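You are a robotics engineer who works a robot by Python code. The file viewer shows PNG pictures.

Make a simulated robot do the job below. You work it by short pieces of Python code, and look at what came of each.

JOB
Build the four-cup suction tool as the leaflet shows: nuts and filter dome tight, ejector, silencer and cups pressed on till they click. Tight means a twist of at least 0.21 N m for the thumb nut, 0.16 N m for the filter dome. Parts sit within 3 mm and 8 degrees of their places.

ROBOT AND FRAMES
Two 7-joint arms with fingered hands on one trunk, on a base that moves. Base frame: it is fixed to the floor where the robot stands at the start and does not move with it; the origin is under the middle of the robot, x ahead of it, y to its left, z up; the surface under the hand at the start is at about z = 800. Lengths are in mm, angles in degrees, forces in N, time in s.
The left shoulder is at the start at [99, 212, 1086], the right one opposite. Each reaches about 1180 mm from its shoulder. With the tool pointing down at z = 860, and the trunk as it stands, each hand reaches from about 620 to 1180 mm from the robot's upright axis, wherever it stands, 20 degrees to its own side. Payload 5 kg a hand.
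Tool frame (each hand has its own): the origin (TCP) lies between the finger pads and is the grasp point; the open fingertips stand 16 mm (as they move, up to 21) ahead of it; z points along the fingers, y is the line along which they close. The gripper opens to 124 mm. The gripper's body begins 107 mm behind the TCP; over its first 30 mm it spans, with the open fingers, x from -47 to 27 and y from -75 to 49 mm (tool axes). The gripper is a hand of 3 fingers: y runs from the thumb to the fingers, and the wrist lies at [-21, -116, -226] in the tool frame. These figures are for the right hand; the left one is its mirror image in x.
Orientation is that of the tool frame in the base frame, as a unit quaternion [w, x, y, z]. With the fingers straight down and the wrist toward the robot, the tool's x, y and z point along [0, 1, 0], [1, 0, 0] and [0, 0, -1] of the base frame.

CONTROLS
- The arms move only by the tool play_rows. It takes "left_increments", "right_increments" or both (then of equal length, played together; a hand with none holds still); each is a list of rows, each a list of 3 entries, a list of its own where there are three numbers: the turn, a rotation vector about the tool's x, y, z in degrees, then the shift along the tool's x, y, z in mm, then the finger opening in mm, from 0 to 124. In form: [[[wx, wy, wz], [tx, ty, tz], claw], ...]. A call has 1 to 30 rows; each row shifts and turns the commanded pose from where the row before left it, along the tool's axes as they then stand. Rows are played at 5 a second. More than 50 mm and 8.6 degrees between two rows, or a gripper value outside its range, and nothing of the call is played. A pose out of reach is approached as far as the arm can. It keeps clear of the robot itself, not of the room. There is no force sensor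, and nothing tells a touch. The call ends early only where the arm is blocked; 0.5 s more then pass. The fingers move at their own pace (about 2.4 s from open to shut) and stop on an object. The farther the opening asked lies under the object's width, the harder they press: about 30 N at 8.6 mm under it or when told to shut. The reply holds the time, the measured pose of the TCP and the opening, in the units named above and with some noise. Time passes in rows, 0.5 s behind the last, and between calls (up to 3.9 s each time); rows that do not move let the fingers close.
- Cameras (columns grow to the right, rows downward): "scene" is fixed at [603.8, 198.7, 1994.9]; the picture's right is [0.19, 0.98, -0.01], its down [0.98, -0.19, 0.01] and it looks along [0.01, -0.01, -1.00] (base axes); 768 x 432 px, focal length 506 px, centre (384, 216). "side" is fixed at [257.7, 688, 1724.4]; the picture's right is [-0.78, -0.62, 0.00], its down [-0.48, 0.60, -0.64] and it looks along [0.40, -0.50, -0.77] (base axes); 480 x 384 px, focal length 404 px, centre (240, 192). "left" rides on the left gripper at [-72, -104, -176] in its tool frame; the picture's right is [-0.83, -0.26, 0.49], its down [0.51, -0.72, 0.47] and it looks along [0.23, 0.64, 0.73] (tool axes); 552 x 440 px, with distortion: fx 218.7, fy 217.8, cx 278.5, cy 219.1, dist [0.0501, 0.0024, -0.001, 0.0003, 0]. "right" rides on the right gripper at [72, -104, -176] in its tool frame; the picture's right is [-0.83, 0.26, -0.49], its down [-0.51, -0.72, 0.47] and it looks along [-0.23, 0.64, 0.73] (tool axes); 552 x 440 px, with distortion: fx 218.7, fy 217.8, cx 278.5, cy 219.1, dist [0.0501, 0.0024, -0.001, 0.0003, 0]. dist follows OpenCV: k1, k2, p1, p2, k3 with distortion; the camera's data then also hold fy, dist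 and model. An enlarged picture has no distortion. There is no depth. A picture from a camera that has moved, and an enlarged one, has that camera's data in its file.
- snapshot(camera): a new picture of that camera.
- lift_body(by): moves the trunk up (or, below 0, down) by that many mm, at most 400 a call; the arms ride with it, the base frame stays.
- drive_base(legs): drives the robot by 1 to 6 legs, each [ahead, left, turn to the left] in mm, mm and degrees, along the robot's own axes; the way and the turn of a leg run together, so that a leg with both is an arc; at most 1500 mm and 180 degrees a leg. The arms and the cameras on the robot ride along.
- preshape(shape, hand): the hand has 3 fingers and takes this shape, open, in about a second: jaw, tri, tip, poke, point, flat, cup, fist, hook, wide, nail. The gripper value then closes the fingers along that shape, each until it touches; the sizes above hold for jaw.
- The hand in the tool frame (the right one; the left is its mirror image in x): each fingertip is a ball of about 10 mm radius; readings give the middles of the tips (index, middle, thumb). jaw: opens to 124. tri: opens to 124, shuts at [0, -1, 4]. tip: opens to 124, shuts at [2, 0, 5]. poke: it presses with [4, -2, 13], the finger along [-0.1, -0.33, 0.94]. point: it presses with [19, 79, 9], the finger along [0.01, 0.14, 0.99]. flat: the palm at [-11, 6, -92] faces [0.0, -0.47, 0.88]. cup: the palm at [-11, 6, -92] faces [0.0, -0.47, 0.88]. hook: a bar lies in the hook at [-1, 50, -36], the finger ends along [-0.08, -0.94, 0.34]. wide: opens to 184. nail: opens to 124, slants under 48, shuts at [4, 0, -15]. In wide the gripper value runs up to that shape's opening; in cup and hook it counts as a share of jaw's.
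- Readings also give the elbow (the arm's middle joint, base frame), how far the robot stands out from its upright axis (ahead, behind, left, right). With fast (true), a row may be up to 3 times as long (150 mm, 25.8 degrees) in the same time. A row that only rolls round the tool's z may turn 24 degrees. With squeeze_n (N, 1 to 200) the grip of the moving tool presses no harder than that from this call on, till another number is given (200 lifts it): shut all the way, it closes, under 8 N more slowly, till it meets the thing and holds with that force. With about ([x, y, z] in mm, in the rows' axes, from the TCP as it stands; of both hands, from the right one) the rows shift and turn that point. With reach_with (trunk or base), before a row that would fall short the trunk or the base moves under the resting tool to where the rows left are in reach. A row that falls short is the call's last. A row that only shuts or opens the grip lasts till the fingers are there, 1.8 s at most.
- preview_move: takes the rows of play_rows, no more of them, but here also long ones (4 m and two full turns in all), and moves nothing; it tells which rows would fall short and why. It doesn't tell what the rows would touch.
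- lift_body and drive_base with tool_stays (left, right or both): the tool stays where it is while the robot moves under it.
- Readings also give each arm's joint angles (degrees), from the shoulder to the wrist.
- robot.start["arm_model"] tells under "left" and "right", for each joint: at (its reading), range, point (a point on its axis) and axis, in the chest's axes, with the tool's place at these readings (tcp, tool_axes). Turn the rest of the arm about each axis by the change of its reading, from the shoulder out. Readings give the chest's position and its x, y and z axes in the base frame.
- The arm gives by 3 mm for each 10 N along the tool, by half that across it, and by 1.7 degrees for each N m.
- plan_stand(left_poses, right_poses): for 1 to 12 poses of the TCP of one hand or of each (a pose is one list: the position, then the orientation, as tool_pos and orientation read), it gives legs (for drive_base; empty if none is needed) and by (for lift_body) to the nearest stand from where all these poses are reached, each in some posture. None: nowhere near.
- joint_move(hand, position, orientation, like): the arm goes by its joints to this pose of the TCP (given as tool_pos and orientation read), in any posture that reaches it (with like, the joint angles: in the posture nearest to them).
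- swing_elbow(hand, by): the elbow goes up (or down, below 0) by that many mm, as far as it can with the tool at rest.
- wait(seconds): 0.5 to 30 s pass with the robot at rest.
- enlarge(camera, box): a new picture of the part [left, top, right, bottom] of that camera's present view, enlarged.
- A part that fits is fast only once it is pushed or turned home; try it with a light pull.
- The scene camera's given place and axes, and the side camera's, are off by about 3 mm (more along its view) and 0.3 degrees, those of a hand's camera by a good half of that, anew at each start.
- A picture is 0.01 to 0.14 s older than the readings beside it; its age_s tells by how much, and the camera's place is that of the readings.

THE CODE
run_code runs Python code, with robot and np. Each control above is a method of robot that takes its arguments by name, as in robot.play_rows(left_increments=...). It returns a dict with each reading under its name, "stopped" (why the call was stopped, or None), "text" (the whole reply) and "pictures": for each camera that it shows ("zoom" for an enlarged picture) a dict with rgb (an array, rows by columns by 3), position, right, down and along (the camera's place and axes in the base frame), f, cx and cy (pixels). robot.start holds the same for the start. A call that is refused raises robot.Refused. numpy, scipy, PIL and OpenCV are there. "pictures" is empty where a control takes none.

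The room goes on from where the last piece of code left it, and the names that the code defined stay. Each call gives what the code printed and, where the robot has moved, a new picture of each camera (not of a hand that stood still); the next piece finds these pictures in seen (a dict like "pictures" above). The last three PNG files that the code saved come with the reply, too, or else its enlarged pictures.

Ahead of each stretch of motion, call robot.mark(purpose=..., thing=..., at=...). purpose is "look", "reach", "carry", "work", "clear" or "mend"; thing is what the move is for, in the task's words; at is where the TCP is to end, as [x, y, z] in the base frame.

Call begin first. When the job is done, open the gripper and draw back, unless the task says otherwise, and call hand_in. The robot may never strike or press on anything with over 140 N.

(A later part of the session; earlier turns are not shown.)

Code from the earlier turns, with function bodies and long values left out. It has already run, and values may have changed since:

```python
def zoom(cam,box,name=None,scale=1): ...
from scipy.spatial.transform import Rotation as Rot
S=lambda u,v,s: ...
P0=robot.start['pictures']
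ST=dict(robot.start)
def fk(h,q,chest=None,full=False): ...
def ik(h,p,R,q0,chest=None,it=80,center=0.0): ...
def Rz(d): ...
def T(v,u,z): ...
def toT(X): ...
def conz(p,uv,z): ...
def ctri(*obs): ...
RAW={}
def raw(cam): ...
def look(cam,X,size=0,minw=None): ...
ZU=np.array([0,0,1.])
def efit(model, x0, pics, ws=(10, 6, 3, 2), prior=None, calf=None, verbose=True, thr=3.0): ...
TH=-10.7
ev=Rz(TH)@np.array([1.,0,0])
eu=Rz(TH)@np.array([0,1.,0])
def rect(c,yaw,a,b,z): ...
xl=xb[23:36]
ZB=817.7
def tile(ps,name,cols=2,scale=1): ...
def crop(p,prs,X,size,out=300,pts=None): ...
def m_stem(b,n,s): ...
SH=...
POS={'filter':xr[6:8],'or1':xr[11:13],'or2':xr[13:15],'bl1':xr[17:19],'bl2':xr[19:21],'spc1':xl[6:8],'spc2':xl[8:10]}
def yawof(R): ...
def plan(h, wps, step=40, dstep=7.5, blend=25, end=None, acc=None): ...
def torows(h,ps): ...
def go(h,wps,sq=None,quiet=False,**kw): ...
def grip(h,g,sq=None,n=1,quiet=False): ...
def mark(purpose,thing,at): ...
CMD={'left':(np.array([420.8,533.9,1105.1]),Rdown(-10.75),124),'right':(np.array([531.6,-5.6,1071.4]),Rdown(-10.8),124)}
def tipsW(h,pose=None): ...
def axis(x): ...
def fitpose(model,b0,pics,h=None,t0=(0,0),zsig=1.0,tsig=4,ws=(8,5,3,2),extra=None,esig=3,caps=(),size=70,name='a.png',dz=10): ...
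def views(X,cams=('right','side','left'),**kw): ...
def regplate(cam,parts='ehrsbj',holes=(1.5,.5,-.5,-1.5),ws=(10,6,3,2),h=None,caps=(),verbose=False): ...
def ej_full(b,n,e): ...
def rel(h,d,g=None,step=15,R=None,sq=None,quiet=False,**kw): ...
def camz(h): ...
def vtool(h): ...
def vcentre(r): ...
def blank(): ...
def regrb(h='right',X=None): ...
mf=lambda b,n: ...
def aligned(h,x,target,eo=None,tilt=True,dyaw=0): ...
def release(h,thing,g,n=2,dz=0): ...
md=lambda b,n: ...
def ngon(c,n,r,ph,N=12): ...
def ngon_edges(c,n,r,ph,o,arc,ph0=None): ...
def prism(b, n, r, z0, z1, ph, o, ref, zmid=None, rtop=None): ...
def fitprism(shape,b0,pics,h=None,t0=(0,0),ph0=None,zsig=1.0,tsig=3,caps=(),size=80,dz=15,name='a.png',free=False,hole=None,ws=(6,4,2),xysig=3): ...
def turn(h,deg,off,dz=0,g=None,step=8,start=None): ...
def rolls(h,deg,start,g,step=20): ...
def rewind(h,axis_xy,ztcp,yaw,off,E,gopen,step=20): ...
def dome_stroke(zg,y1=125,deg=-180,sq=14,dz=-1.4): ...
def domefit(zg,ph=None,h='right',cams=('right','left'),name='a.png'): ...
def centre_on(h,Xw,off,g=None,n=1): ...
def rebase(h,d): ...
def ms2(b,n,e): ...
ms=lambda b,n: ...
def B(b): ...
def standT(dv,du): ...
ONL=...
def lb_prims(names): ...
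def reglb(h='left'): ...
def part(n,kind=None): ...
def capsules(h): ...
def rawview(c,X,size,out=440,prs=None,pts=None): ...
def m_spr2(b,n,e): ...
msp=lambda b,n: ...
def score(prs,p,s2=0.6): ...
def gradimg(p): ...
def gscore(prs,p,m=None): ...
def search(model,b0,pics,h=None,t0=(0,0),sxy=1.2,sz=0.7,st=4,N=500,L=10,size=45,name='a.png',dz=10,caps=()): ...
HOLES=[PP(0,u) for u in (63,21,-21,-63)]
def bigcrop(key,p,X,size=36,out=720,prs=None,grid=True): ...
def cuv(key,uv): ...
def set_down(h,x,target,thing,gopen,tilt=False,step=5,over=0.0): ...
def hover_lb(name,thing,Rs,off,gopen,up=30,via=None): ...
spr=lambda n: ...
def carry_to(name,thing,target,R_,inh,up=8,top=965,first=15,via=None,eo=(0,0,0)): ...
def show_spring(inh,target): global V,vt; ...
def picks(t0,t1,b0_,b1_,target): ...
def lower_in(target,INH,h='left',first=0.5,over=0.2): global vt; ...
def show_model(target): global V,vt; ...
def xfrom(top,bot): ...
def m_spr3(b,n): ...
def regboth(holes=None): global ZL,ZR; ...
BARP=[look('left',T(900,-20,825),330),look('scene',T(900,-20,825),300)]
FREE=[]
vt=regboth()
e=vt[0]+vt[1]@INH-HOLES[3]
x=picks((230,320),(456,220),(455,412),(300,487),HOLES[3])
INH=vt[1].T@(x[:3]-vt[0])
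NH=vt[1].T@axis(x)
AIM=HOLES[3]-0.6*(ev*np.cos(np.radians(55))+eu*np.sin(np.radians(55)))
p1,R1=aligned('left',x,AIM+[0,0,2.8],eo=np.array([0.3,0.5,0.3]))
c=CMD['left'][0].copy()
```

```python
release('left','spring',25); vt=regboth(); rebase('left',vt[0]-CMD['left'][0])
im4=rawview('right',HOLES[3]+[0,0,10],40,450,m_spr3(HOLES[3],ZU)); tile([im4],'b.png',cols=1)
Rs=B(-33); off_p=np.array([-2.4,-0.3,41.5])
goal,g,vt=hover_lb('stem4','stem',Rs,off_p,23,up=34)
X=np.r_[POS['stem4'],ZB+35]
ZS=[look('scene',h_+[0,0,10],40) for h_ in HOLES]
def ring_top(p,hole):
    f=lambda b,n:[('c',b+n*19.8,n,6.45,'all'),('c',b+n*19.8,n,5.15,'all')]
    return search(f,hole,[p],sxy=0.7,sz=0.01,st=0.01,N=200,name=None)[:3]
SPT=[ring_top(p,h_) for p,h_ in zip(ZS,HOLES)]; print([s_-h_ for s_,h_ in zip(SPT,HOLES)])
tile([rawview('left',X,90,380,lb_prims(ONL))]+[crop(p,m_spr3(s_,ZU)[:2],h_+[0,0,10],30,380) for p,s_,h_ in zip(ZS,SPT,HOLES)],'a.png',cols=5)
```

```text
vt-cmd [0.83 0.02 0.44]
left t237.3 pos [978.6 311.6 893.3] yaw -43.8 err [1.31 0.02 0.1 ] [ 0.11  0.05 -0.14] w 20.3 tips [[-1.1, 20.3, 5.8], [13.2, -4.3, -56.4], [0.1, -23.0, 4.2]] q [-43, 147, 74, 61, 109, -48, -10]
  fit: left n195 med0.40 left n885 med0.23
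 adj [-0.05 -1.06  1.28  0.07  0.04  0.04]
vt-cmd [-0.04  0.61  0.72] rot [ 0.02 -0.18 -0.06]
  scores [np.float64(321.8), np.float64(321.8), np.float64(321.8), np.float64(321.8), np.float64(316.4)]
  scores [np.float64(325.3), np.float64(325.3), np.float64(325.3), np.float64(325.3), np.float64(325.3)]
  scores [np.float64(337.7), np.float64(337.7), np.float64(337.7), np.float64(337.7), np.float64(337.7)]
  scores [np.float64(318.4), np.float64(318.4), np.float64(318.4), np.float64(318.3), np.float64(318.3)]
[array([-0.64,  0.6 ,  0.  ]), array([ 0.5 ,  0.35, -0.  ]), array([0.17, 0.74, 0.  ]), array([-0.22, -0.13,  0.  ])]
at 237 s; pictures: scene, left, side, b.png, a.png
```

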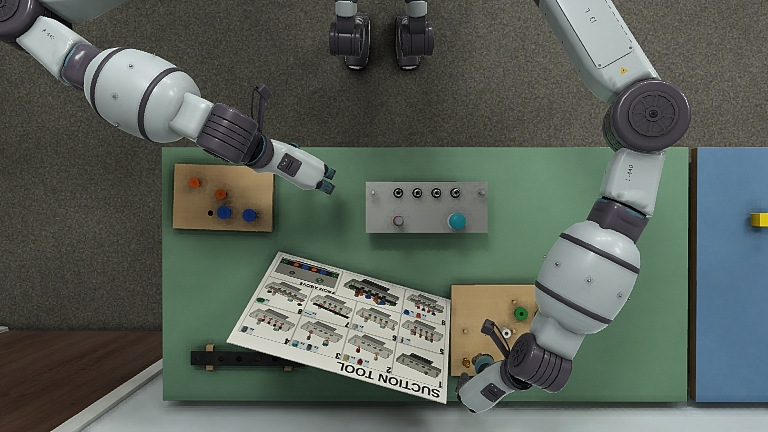

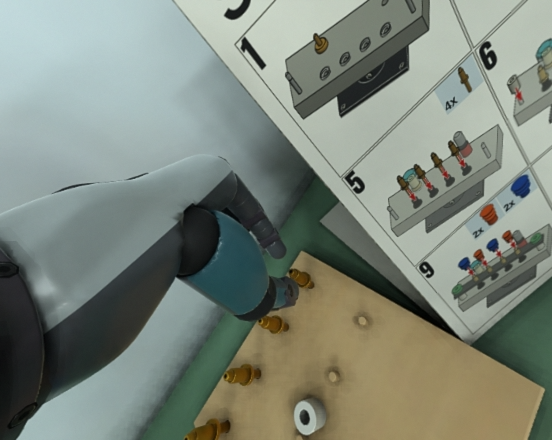

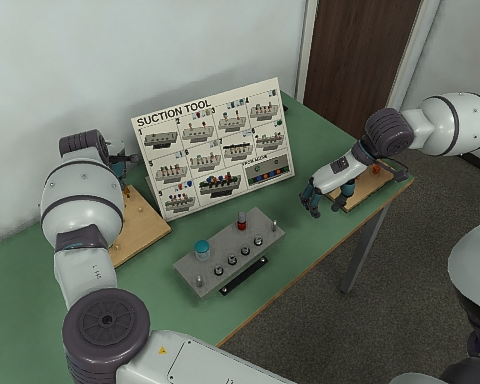

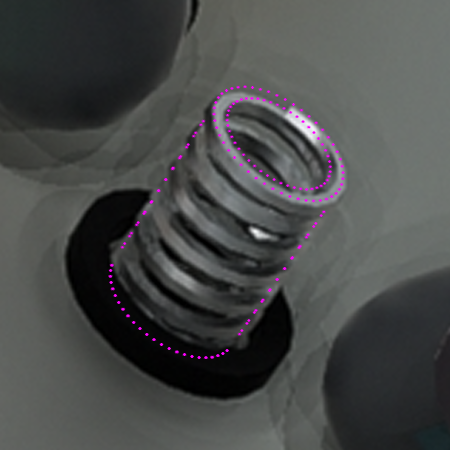

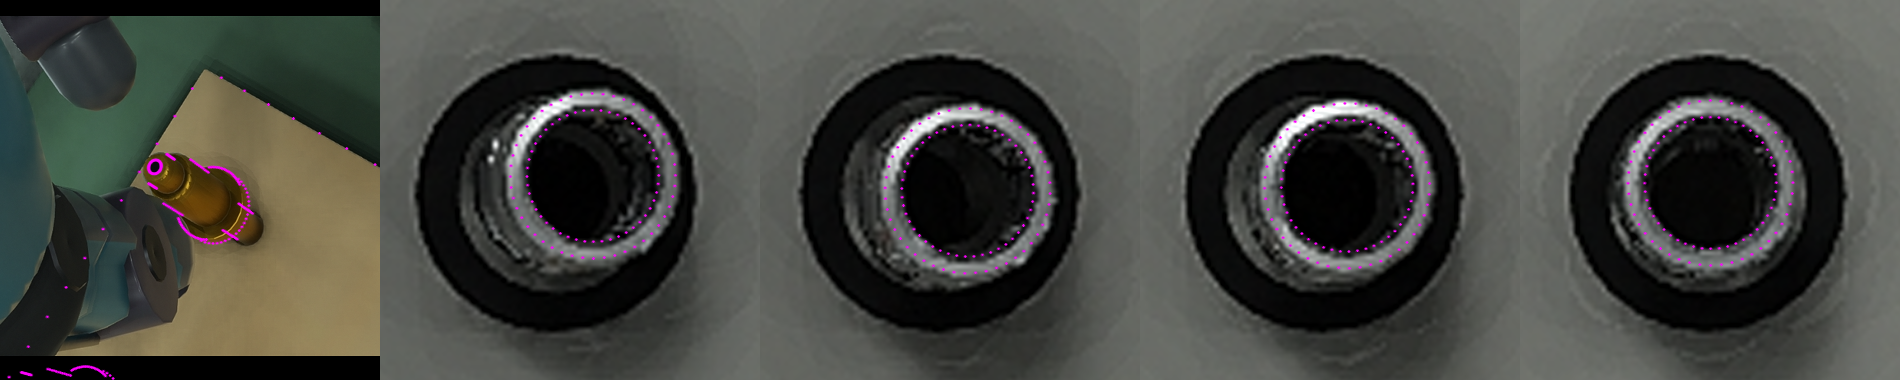

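```python
P0['scene']['cam']='scene'; P0['side']['cam']='side'
LF1={'scene':zoom('scene',[180,230,500,410]),'side':zoom('side',[115,65,335,241])}
for c_ in LF1: LF1[c_]['cam']=c_
zb=look('scene',T(900,-20,825),300); zl=look('left',T(780,400,820),260)
tile([LF1['scene'],LF1['side'],zb,zl],'a.png',cols=2,scale=1.2)
tile([BARP[1]],'b.png',cols=1)
```

```text
at 237 s; pictures: a.png, b.png
```

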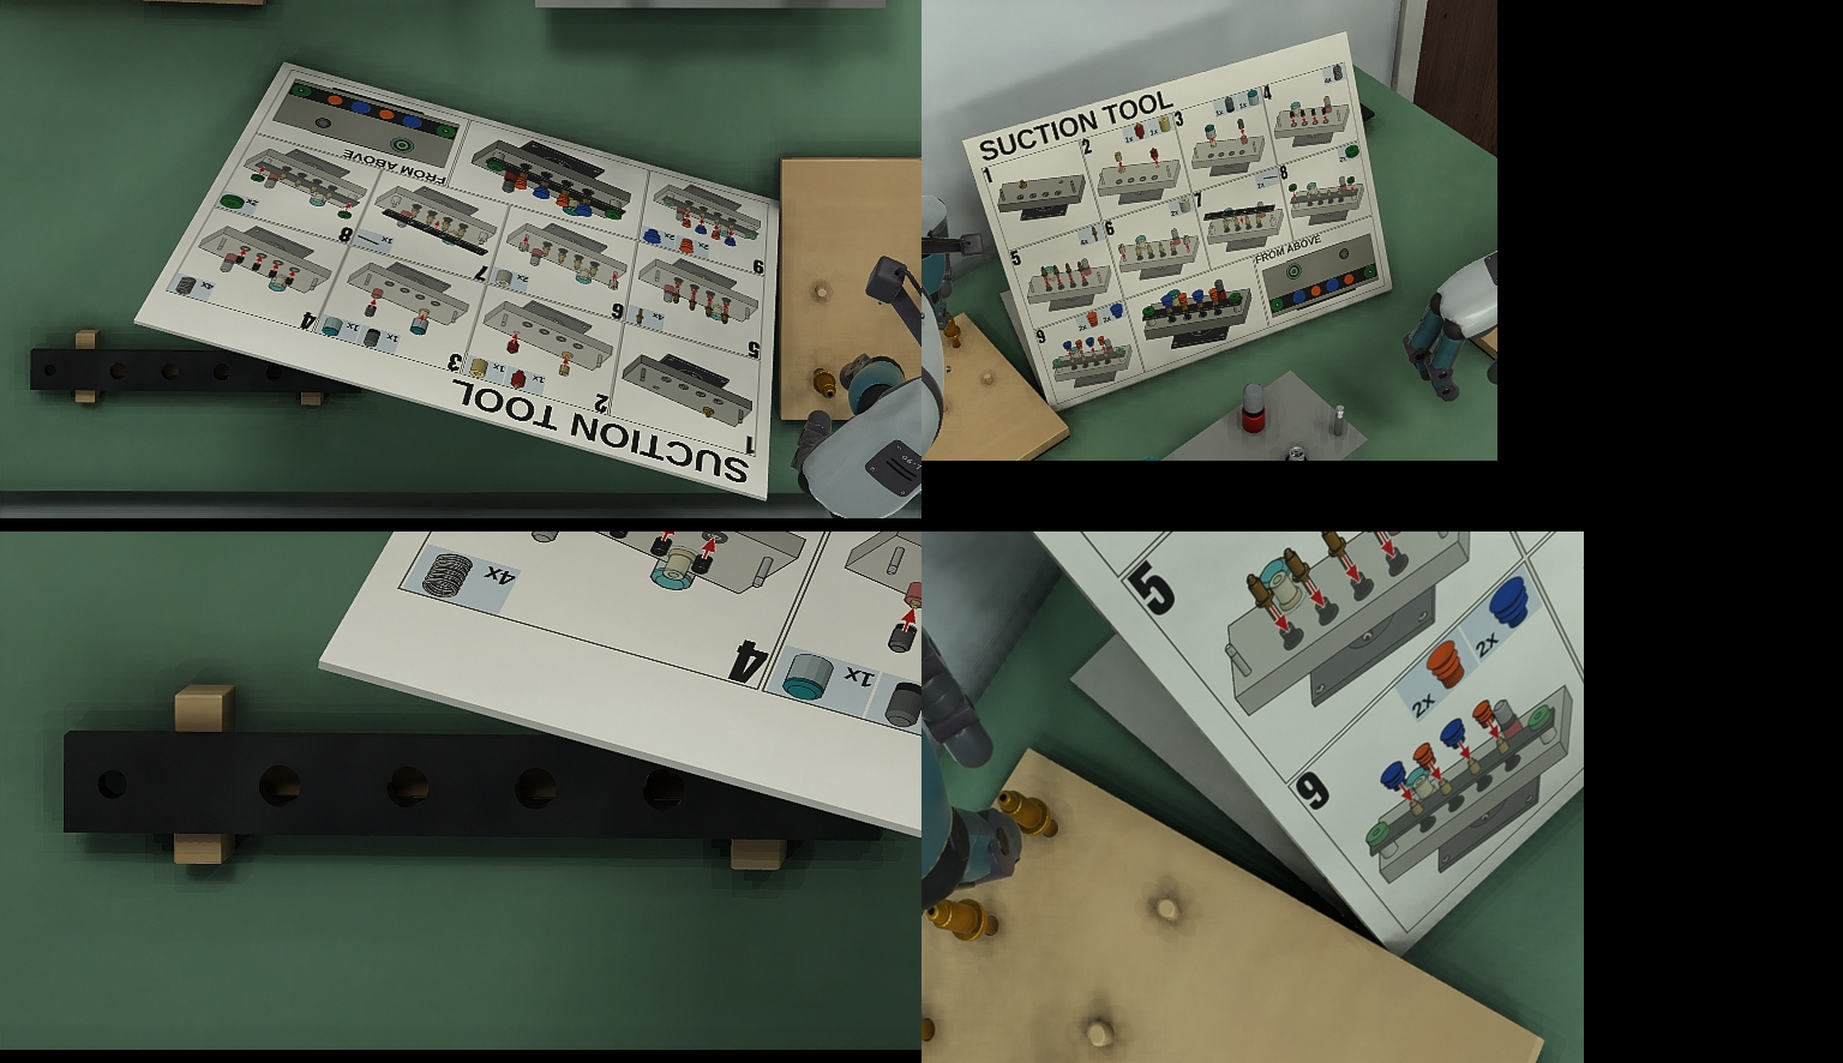

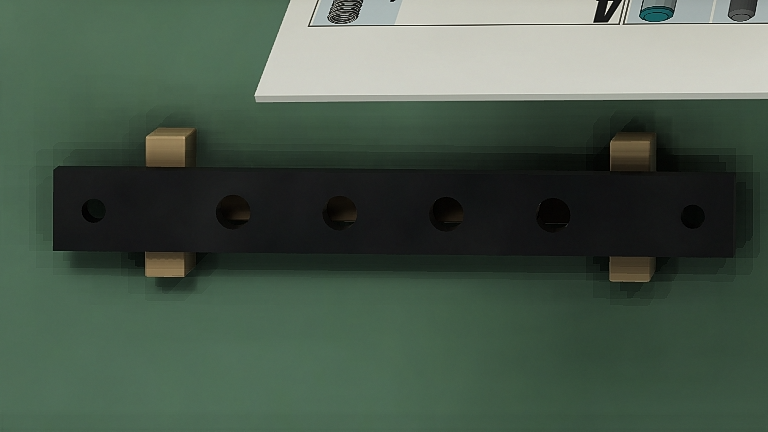

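```python
cn={'BR':((286,62),(1391-921,289)),'BL':((780,200),(1055-921,408)),'TL':((766,497),(963-921,141)),'TR':((134,320),(1346-921,32))}
LFN={}
for k,(a,b) in cn.items():
    X_,e=ctri((LF1['scene'],S(*a,1.2)),(LF1['side'],S(*b,1.2))); LFN[k]=toT(X_); print(k,LFN[k],e)
LFO={k:toT(conz(P0['scene'],uv,LFN[k][2])) for k,uv in {'BR':(259.3,247),'BL':(438.5,246),'TL':(452,338.5),'TR':(225.5,339.5)}.items()}; print(LFO)
A_=np.array([LFO[k][:2] for k in cn]);B_=np.array([LFN[k][:2] for k in cn]); H=(A_-A_.mean(0)).T@(B_-B_.mean(0)); ang=np.degrees(np.arctan2(H[0,1]-H[1,0],H[0,0]+H[1,1]))
R2=Rz(ang)[:2,:2]; piv=np.linalg.solve(np.eye(2)-R2,B_.mean(0)-R2@A_.mean(0)); print('turn',ang,'centre shift',B_.mean(0)-A_.mean(0),'pivot',piv)
zs=[look('scene',T(800,500,818),100)]
xx=efit(lambda x,p:rect(x[:2],x[2],xl[3],xl[4],ZB),xl[:3],zs,ws=(6,3,2)); print('board',xx-xl[:3])
print('foot rear left',toT(conz(zl,S(1072-921,680-531,1.2),803)),toT(conz(zl,S(1395-921,952-531,1.2),803)))
# hand and arm as balls, for clearance tests
def body_balls(h,p,R,q=None,g=25):
    s=1 if h=='right' else -1; w=g/2+10
    L=[((0,w,5),11),((-s*12,w,5),11),((0,-w,3),12),((0,w+15,-10),14),((-s*12,w+15,-10),14),((0,-w-15,-11),14),((0,w+24,-40),14),((-s*14,w+24,-40),14),((0,-w-18,-45),16),
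       ((-s*5,42,-85),26),((-s*3,-40,-85),24),((-s*5,0,-110),36),((-s*8,-35,-135),38),((-s*14,-75,-175),42),((-s*21,-116,-226),66),((s*72,-104,-180),26),((s*40,-95,-185),18)]
    out=[(p+R@np.array(c,float),r) for c,r in L]
    if q is not None:
        pts=fk(h,q,full=True)[2]
        out+=[(pts[5]+(pts[3]-pts[5])*t,r) for t,r in ((.2,60),(.4,78),(.6,65),(.8,50),(1,65))]
    return out
def quad_dist(X,C):
    O=C['BR']; a=C['BL']-O; b=C['TR']-O; d=toT(X)-O
    return np.linalg.norm(d-a*np.clip(d@a/(a@a),0,1)-b*np.clip(d@b/(b@b),0,1))
LF=LFN
def clearance(h,ps,C=None,extra=None,arm=True):
    C=C or LF; q=np.array(ST[h+'_joint angles'],float); best_=(1e9,); prev=CMD[h]
    for i,(p,R,g) in enumerate(ps):
        if arm: q,_=ik(h,p,R,q,it=25)
        for pp in ((prev[0]+p)/2,p):
            for j,(c,r) in enumerate(body_balls(h,pp,R,q if arm else None,g)+[(pp+R@np.array(c,float),r) for c,r in (extra or [])]):
                d=quad_dist(c,C)-r
                if d<best_[0]: best_=(round(d,1),i,j)
        prev=(p,R,g)
    return best_
print('now',clearance('left',[CMD['left']]),'with the leaflet at home',clearance('left',[CMD['left']],LFO)); blank()
```

```text
BR [650.29  51.86 806.11] [0.03 0.03]
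BL [759.23 452.08 817.  ] [1.78 1.78]
TL [ 907.04  413.7  1065.14] [0.16 0.16]
TR [ 795.1     9.33 1064.09] [0.16 0.16]
{'BR': array([639.68,   4.73, 806.11]), 'BL': array([636.09, 424.63, 817.  ]), 'TL': array([ 789.12,  424.69, 1065.14]), 'TR': array([ 792.26,    7.53, 1064.09])}
turn -15.833211877261093 centre shift [63.63 16.35] pivot [804.9   -5.22]
  fit: scene n38 med0.13
board [-1.4   0.58  0.  ]
foot rear left [946.42 402.93 803.  ] [764.45 452.22 803.  ]
now (np.float64(45.6), 0, 11) with the leaflet at home (np.float64(32.5), 0, 15)
at 237 s; pictures: a.png
```

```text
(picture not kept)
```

```python
import inspect
print(ONL,FREE,goal,off_p,CMD['left'][0],SH['stem'],POS)
RAW.clear()
from PIL import Image
Image.fromarray(np.asarray(raw('left')['rgb']).astype(np.uint8)).resize((1104,880)).save('a.png')
Image.fromarray(np.asarray(raw('scene')['rgb']).astype(np.uint8)).resize((1536,864)).save('b.png')
Image.fromarray(np.asarray(raw('side')['rgb']).astype(np.uint8)).resize((960,768)).save('c.png')
```

```text
['stem1', 'stem2', 'stem3', 'stem4', 'spc1', 'spc2', 'nut1', 'nut2', 'peg1', 'peg2', 'peg3', 'peg4', 'peg5', 'peg6'] [] [977.29 311.58 859.2 ] [-2.4 -0.3 41.5] [977.25 312.19 893.92] [ 3.86 20.26  8.89 23.86  5.89 44.    3.81 53.4   1.58] {'filter': array([ 485.34, -268.75]), 'or1': array([ 456.98, -222.93]), 'or2': array([ 494.14, -168.52]), 'bl1': array([ 536.49, -168.88]), 'bl2': array([ 553.46, -113.19]), 'spc1': array([945.43, 500.45]), 'spc2': array([926.45, 412.18]), 'ej': array([ 530.83, -208.18]), 'sil': array([ 449.48, -149.88]), 'dome': array([471.93, -95.06]), 'stem1': array([1006.55,  475.15]), 'stem2': array([996.17, 420.12]), 'stem3': array([985.82, 365.06]), 'stem4': array([975.42, 310.05]), 'nut1': array([904.12, 501.08]), 'nut2': array([891.14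, 455.98]), 'spr1': array([860.83, 490.23]), 'spr2': array([849.39, 422.  ]), 'spr3': array([957.93, 407.78]), 'spr4': array([1015.14,  389.12]), 'peg1': array([862.47, 445.48]), 'peg2': array([872.85, 500.45]), 'peg3': array([908.25, 322.84]), 'peg4': array([918.67, 377.84]), 'peg5': array([929.09, 432.89]), 'peg6': array([939.52, 487.78])}
at 237 s; pictures: a.png, b.png, c.png
```

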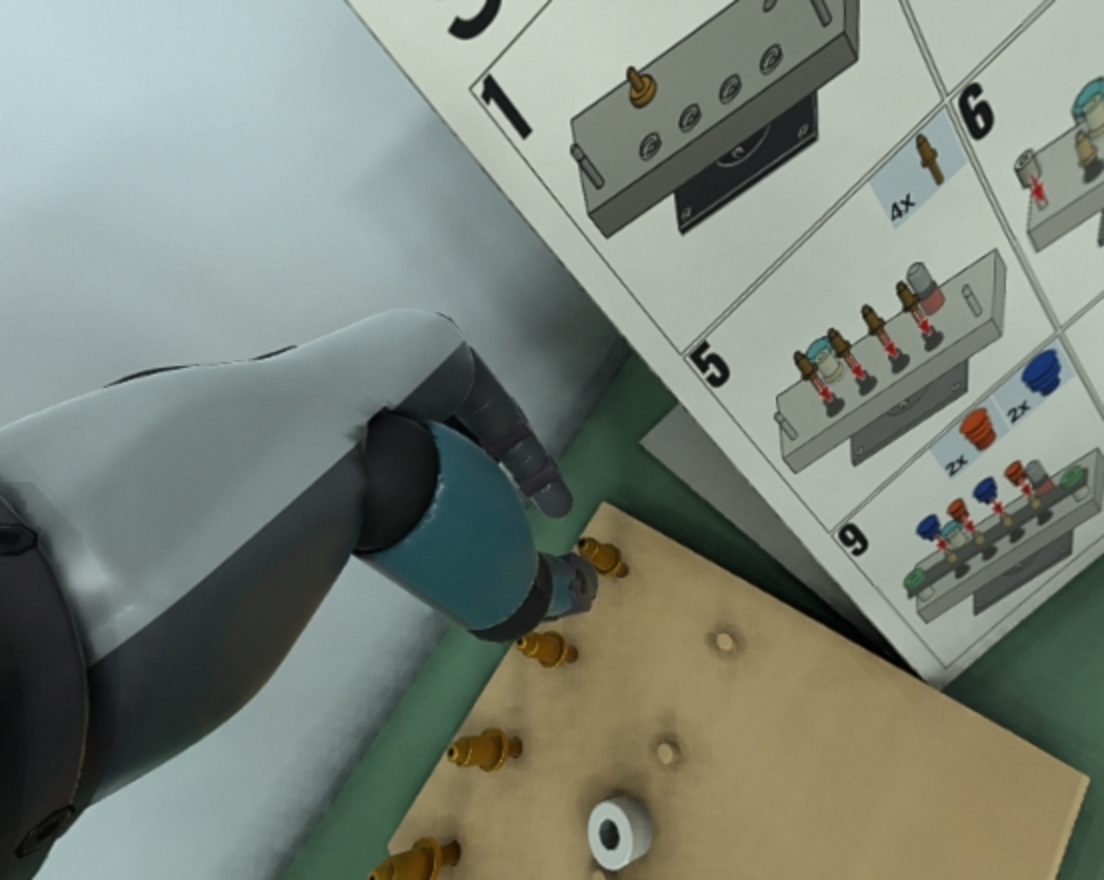

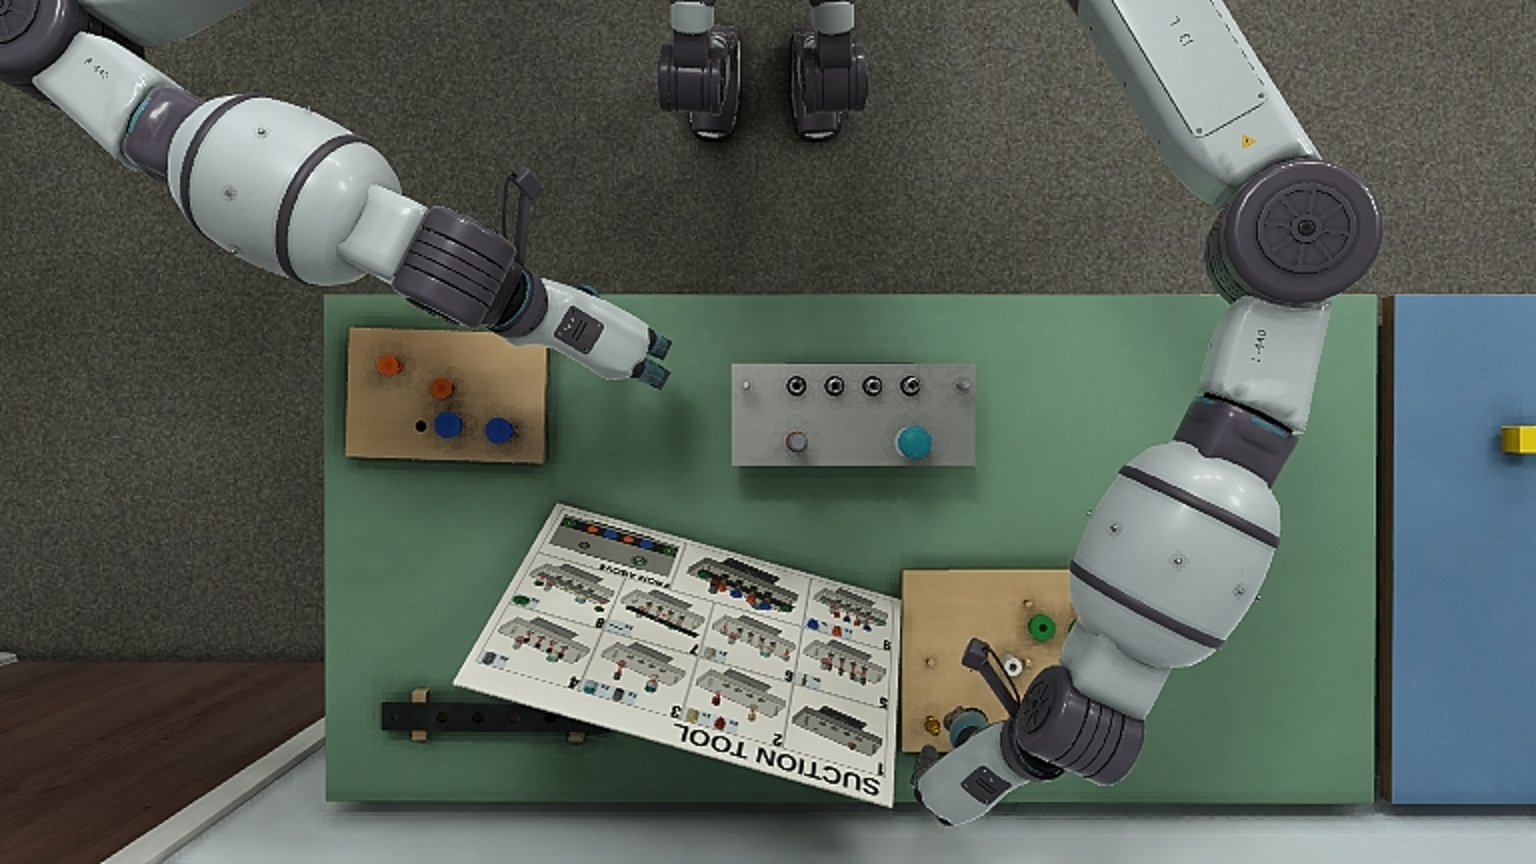

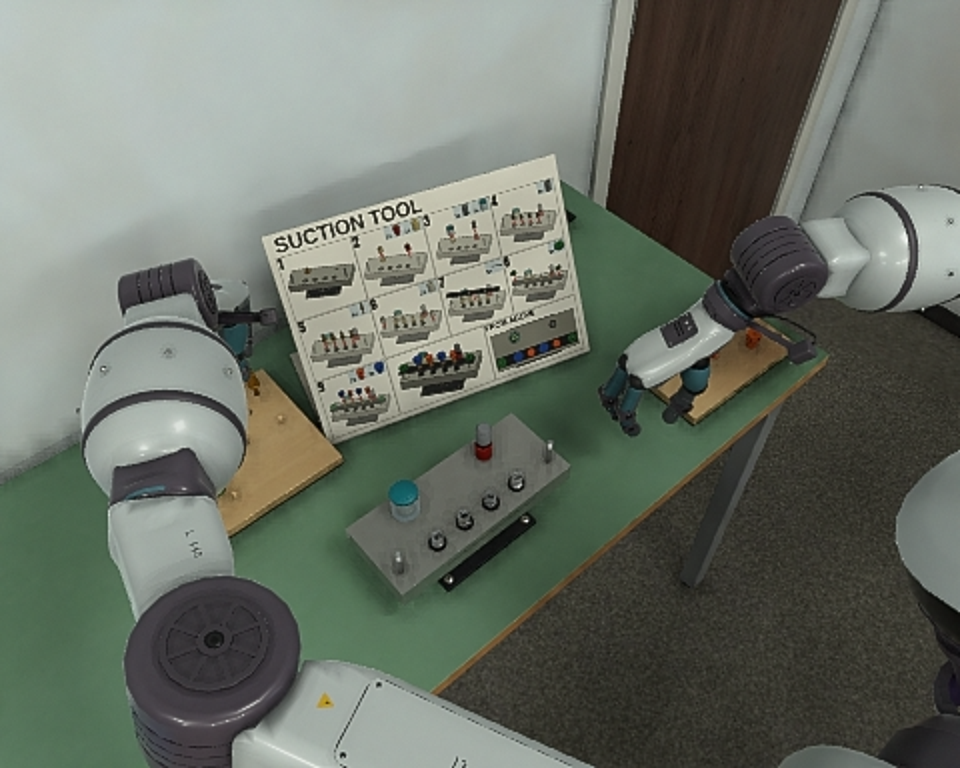

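```python
g=reglb(); vt=vtool('left'); print('vt-cmd',vt[0]-CMD['left'][0],np.degrees(Rot.from_matrix(vt[1]@CMD['left'][1].T).as_rotvec()))
b0=np.r_[POS['stem4'],ZB]
pics=[look('left',b0+[0,0,30],60),look('scene',b0+[0,0,30],60),look('side',b0+[0,0,30],60)]
tile([crop(p,part('stem4'),b0+[0,0,30],80,500,pts=tipsW('left',vt)) for p in pics],'a.png',cols=3)
print(ST['left_fingertips'],tipsW('left',vt))
for hh in range(1):
    print(clearance('left',plan('left',[(goal,None,None)])))
```

```text
fit: left n195 med0.42 left n870 med0.24
 adj [-0.03 -1.09  1.35  0.06  0.04  0.04]
vt-cmd [ 0.03 -0.02 -0.05] [ 0.03 -0.18 -0.06]
[[-1.1, 20.3, 5.8], [13.2, -4.3, -56.4], [0.1, -23.0, 4.2]] [[991.21 297.33 888.1 ]
 [983.13 324.64 950.29]
 [960.76 328.14 889.62]]
(np.float64(46.1), 0, 11)
at 237 s; pictures: a.png
```

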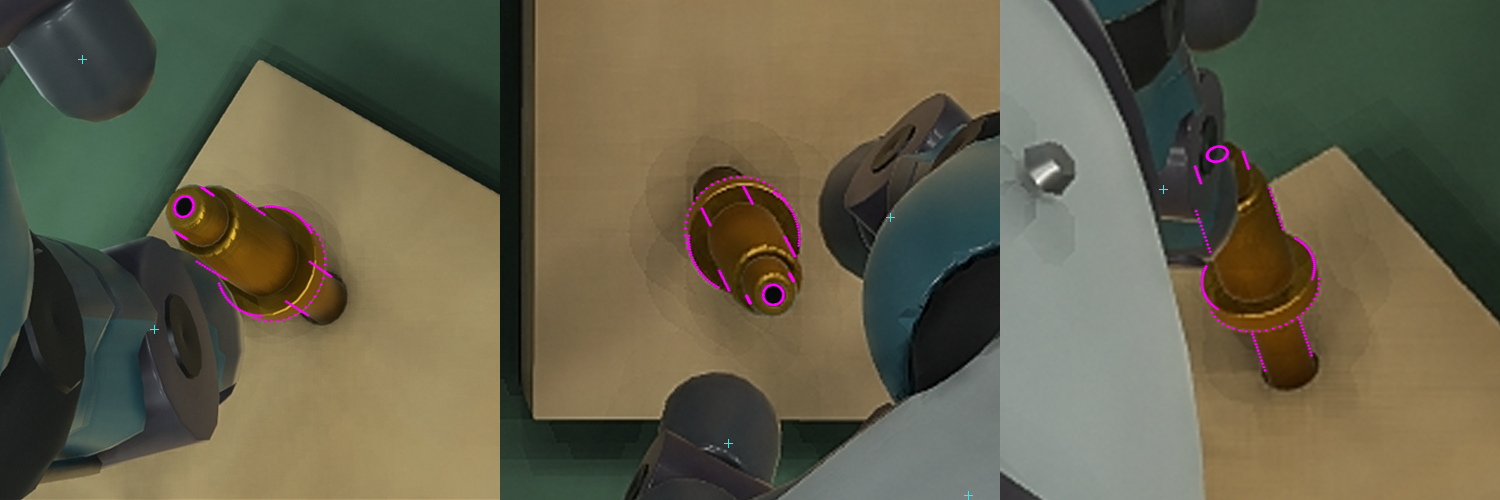

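```python
mark('reach','stem',goal)
go('left',[(goal+[0,0,4],None,None,14),(goal,None,None,4)])
g=reglb(); vt=vtool('left'); print('vt-goal',vt[0]-goal)
print('stem in tool',vt[1].T@(np.r_[POS['stem4'],ZB]-vt[0]))
b0=np.r_[POS['stem4'],ZB]
pics=[look('left',b0+[0,0,30],60),look('scene',b0+[0,0,30],60),look('side',b0+[0,0,30],60)]
tile([crop(p,part('stem4'),b0+[0,0,30],80,500,pts=tipsW('left',vt)) for p in pics],'a.png',cols=3)
```

```text
left t238.6 pos [978.5 312.8 858.4] yaw -43.8 err [ 1.21  1.22 -0.8 ] [ 0.    0.   -0.14] w 20.3 tips [[-1.1, 20.3, 5.8], [13.2, -4.3, -56.4], [0.1, -23.0, 4.2]] q [-46, 147, 74, 61, 107, -46, -9]
  fit: left n212 med0.52 left n723 med0.25
 adj [-0.51 -0.93  0.1  -0.08 -0.    0.02]
vt-goal [-0.04  0.23  0.5 ]
stem in tool [-2.66 -0.25 41.99]
at 239 s; pictures: scene, left, side, a.png
```

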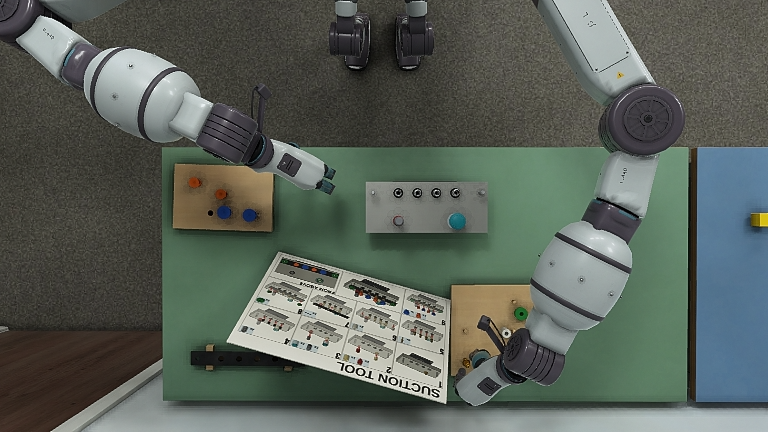

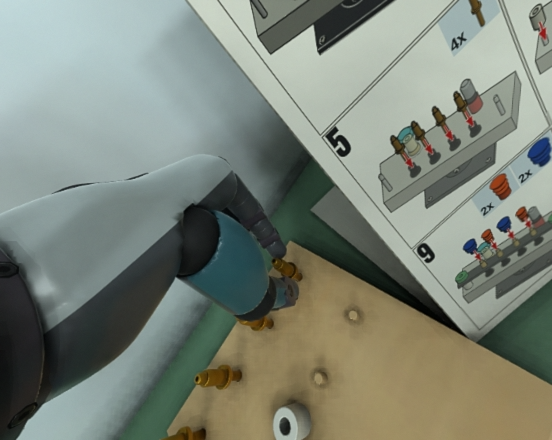

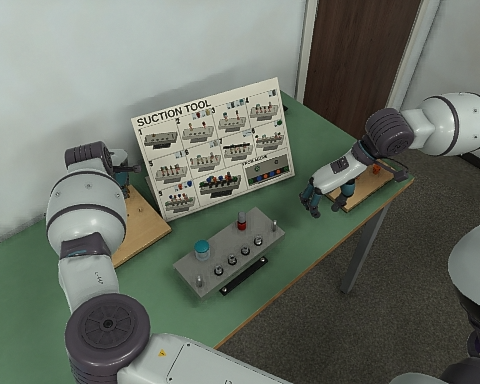

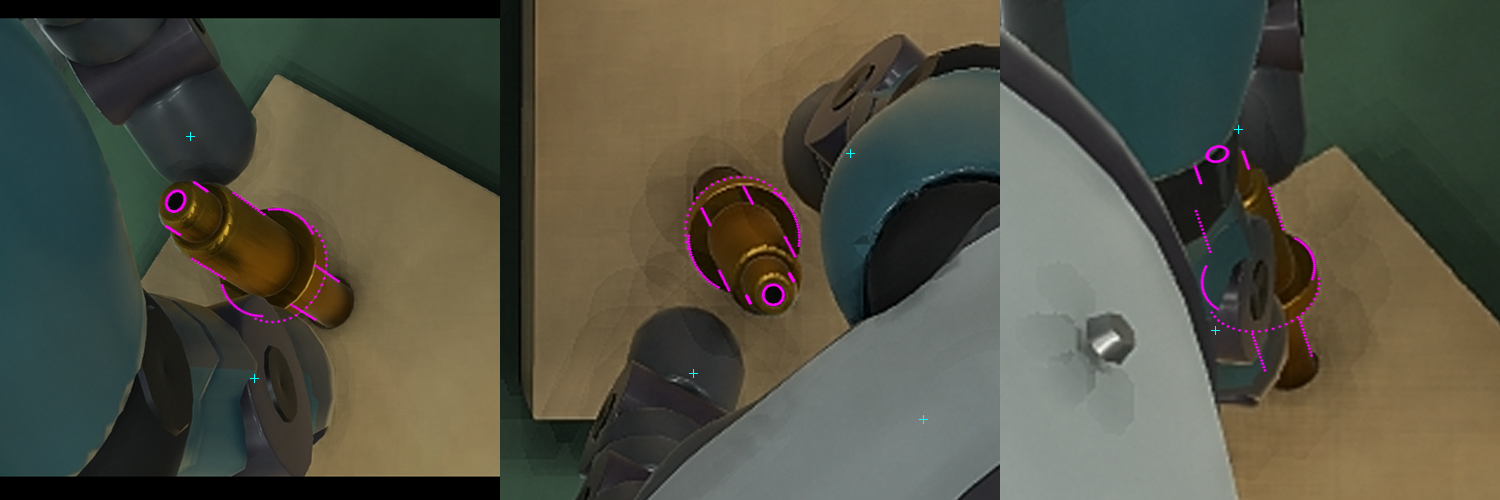

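```python
grip('left',0,sq=8)
g=reglb(); vt=vtool('left'); print('vt-goal',vt[0]-goal)
pics=[look('left',b0+[0,0,30],60),look('scene',b0+[0,0,30],60),look('side',b0+[0,0,30],60)]
tile([crop(p,part('stem4'),b0+[0,0,30],80,500,pts=tipsW('left',vt)) for p in pics],'a.png',cols=3)
```

```text
left t240.2 pos [978.8 312.8 857.9] yaw -43.8 err [ 1.51  1.22 -1.3 ] [ 0.    0.   -0.14] w 5.0 tips [[-2.9, 11.4, 5.8], [12.5, -4.6, -65.4], [-0.1, -15.0, 3.0]] q [-46, 147, 74, 61, 107, -46, -9]
  fit: left n165 med0.54 left n734 med0.28
 adj [ 0.15 -1.51  0.11 -0.01  0.   -0.02]
vt-goal [0.16 0.12 0.19]
at 240 s; pictures: scene, left, side, a.png
```

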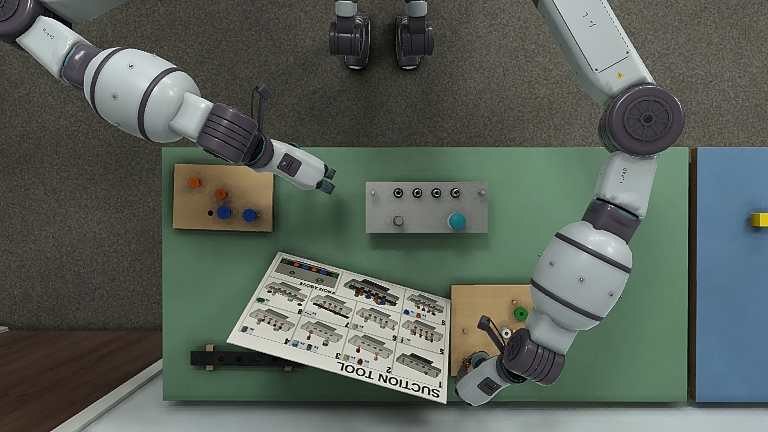

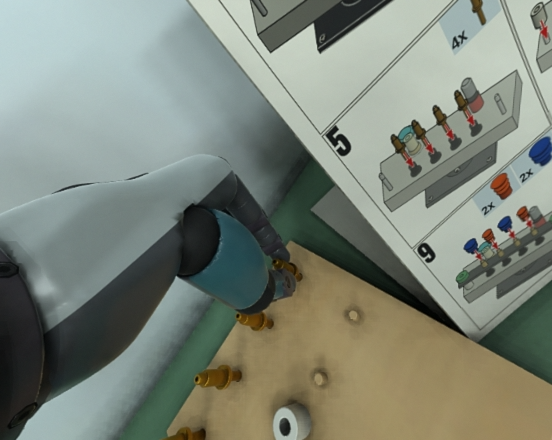

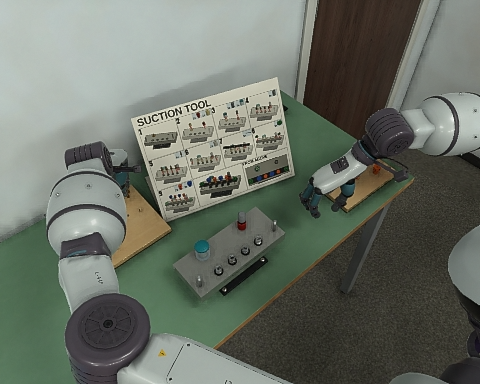

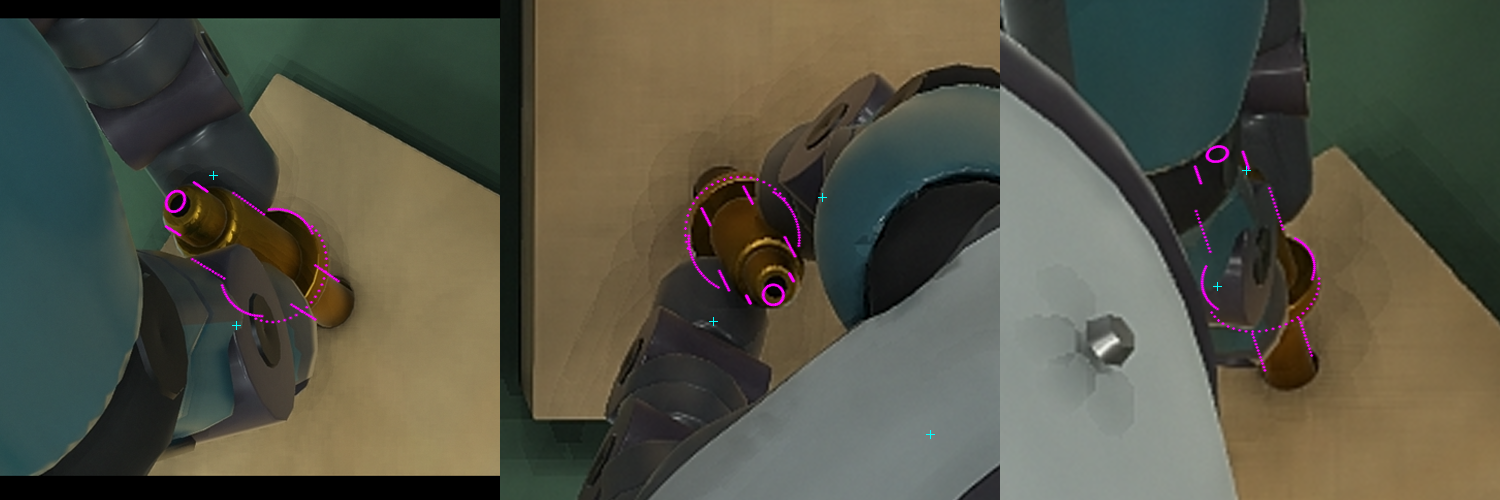

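```python
Ry=CMD['left'][1][:,1]
mark('carry','stem',HOLES[0]+[0,0,42])
c=CMD['left'][0].copy()
go('left',[(c+Ry*1.2+[0,0,2],None,None,3),(c+Ry*1.2+[0,0,20],None,None,6),(c+Ry*1.2+[0,0,40],None,None,12)])
ONL.remove('stem4')
g=reglb(); vt=vtool('left'); print('vt-cmd',vt[0]-CMD['left'][0])
b0=vt[0]+vt[1]@np.array([-2.4,-1.6,41.7])
pics=[look('left',b0+[0,0,20],60),look('scene',b0+[0,0,20],60),look('side',b0+[0,0,20],60)]
tile([crop(p,m_stem(b0,ZU,SH['stem']),b0+[0,0,15],90,500,pts=[b0-[0,0,k] for k in (10,20)]) for p in pics],'a.png',cols=3)
```

```text
left t241.8 pos [977.7 311.5 896.9] yaw -43.8 err [-0.46  0.75 -2.3 ] [ 0.05 -0.11 -0.14] w 4.3 tips [[-2.9, 11.4, 5.8], [12.1, -3.1, -70.9], [0.2, -15.2, 4.0]] q [-46, 146, 79, 61, 104, -51, -9]
  fit: left n28 med0.19 left n749 med0.21
 adj [ 0.08 -1.35  0.43  0.02  0.02  0.05]
vt-cmd [-1.39 -0.41 -0.51]
at 242 s; pictures: scene, left, side, a.png
```

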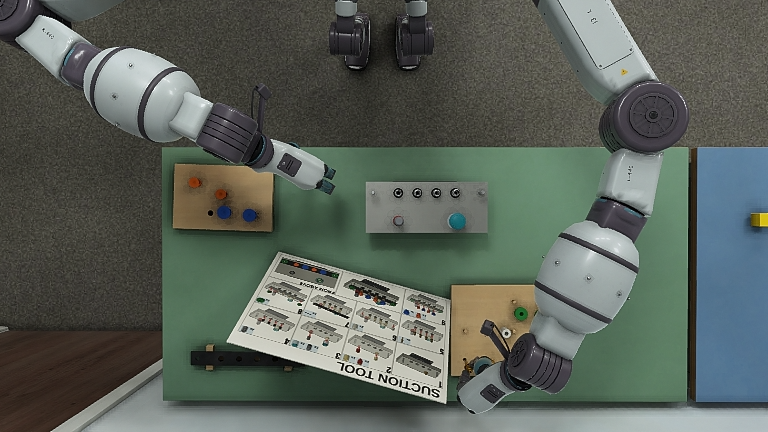

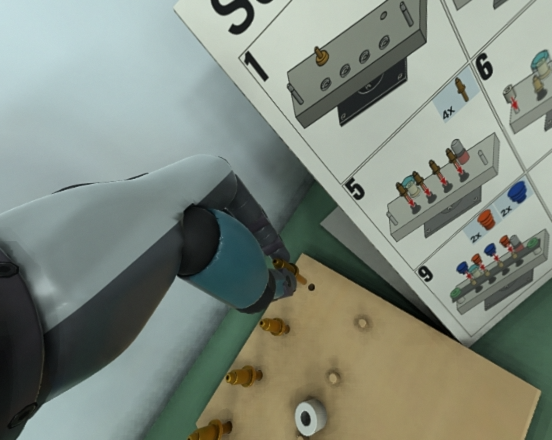

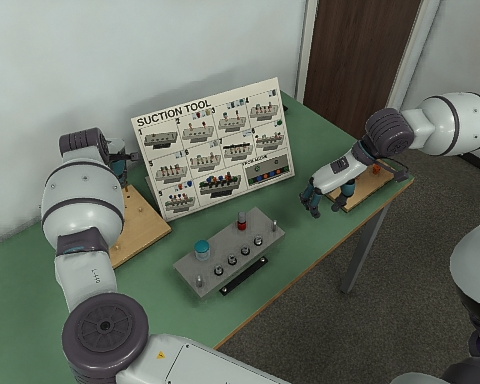

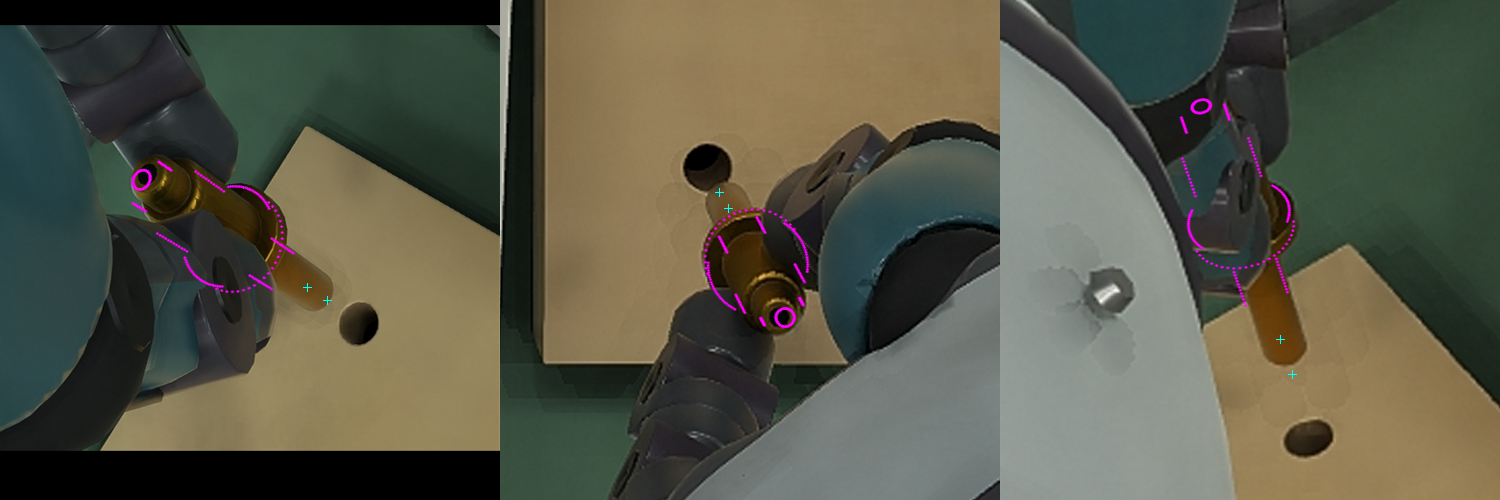

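```python
def m_st(b,n,e=None):
    # b: the shaft's lower end
    L,rc=(SL if e is None else e); s=SH['stem']; o=b+n*L
    return [('c',b+n*0.0,n,rc,(-60,60)),('s',b+n*2,b+n*(L+2),s[0]),('s',o+n*2,o+n*(s[1]-8),s[0])]+m_stem(o,n,s)[1:]
x=fitpose(m_st,b0-[0,0,14],pics,h='left',extra=[14,3.3],esig=2,zsig=2,size=90,dz=28)
print(x); print('in tool',vt[1].T@(x[:3]-vt[0]),vt[1].T@axis(x))
tile([crop(p,None,x[:3]+[0,0,3],24,500) for p in pics],'b.png',cols=3)
```

```text
fit: left n184 med0.48 scene n178 med0.58 side n117 med0.23
[973.47 309.68 843.89   1.03  -0.06  13.32   3.44]
in tool [-2.89 -2.07 54.78] [-0.01  0.01 -1.  ]
at 242 s; pictures: a.png, b.png
```

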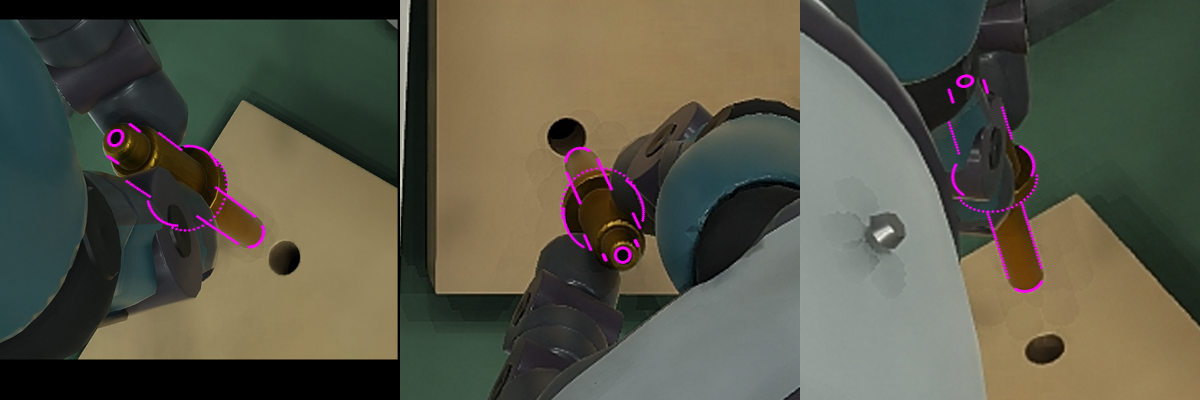

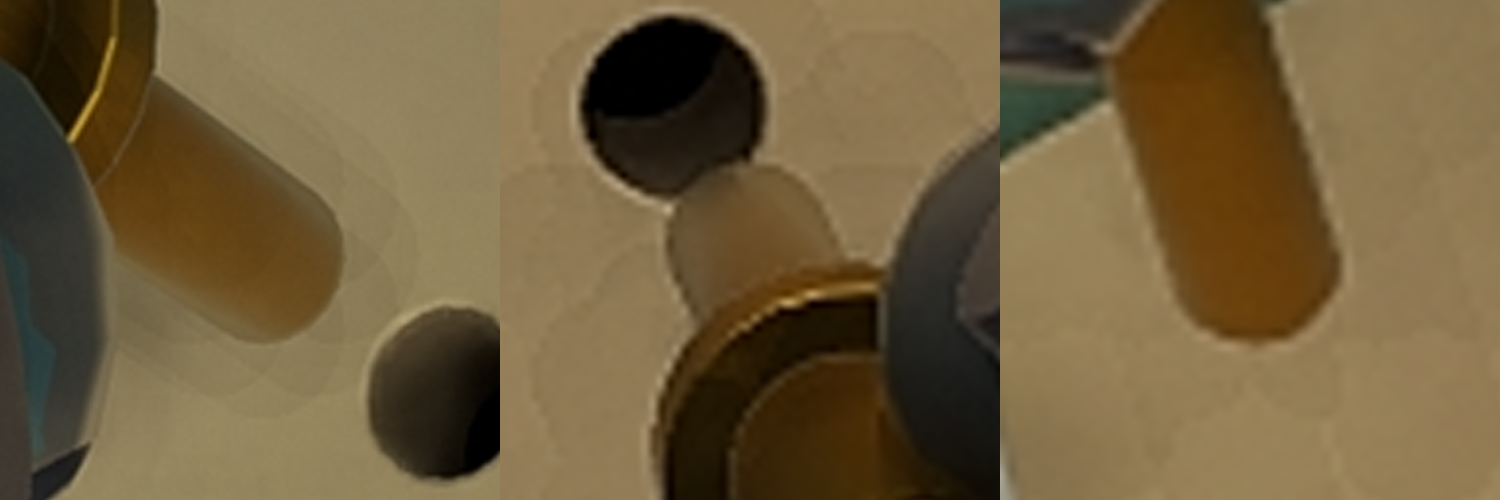

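```python
SL=np.array([13.3,3.4])
def safe(h,ps,minc=15,extra=None,C=None):
    c=clearance(h,ps,C=C,extra=extra); t=robot.preview_move(**{h+'_increments':torows(h,ps[:30])})['text']
    print('  n',len(ps),'clear',c,'|',t[:110].replace('\n',' '))
    if c[0]<minc or not t.startswith('every row'): print(t); raise RuntimeError('unsafe')
inh=vt[1].T@(x[:3]-vt[0])
def stem_path(k,inh,b=-45,first=None,up=7):
    tgt=(HOLES[k]+np.r_[SPT[k][:2],HOLES[k][2]])/2+[0,0,20+up]; R_=B(b); tp=tgt-R_@inh; c=CMD['left'][0]; ct=toT(c)
    wps=([(c+[0,0,first],None,None,8)] if first else [])+[(T(ct[0]-10,ct[1]+8,955),None,None),(T(690,545,985),B((b+yawof(CMD['left'][1])-TH)/2),None),(np.r_[tp[:2],982]+T(12,14,0),R_,None),(tp+[0,0,10],None,None,18),(tp,None,None,6)]
    return plan('left',wps,blend=45),tp
ps,tp=stem_path(0,inh); print(tp,[np.round(toT(p[0])).tolist() for p in ps]); safe('left',ps)
```

```text
[593.93 352.62 951.78] [[901.0, 489.0, 914.0], [892.0, 494.0, 946.0], [859.0, 503.0, 960.0], [823.0, 512.0, 965.0], [786.0, 521.0, 971.0], [750.0, 530.0, 976.0], [714.0, 538.0, 981.0], [676.0, 535.0, 984.0], [641.0, 522.0, 984.0], [607.0, 506.0, 983.0], [572.0, 490.0, 983.0], [541.0, 476.0, 982.0], [526.0, 466.0, 975.0], [519.0, 458.0, 963.0], [518.0, 457.0, 957.0], [518.0, 457.0, 952.0]]
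  n 16 clear (np.float64(44.2), 2, 9) | every row is in reach left fingertips at the last pose, as now bent (base frame): [[599.0, 342.0, 944.0], [604
at 242 s; pictures: scene, side
```

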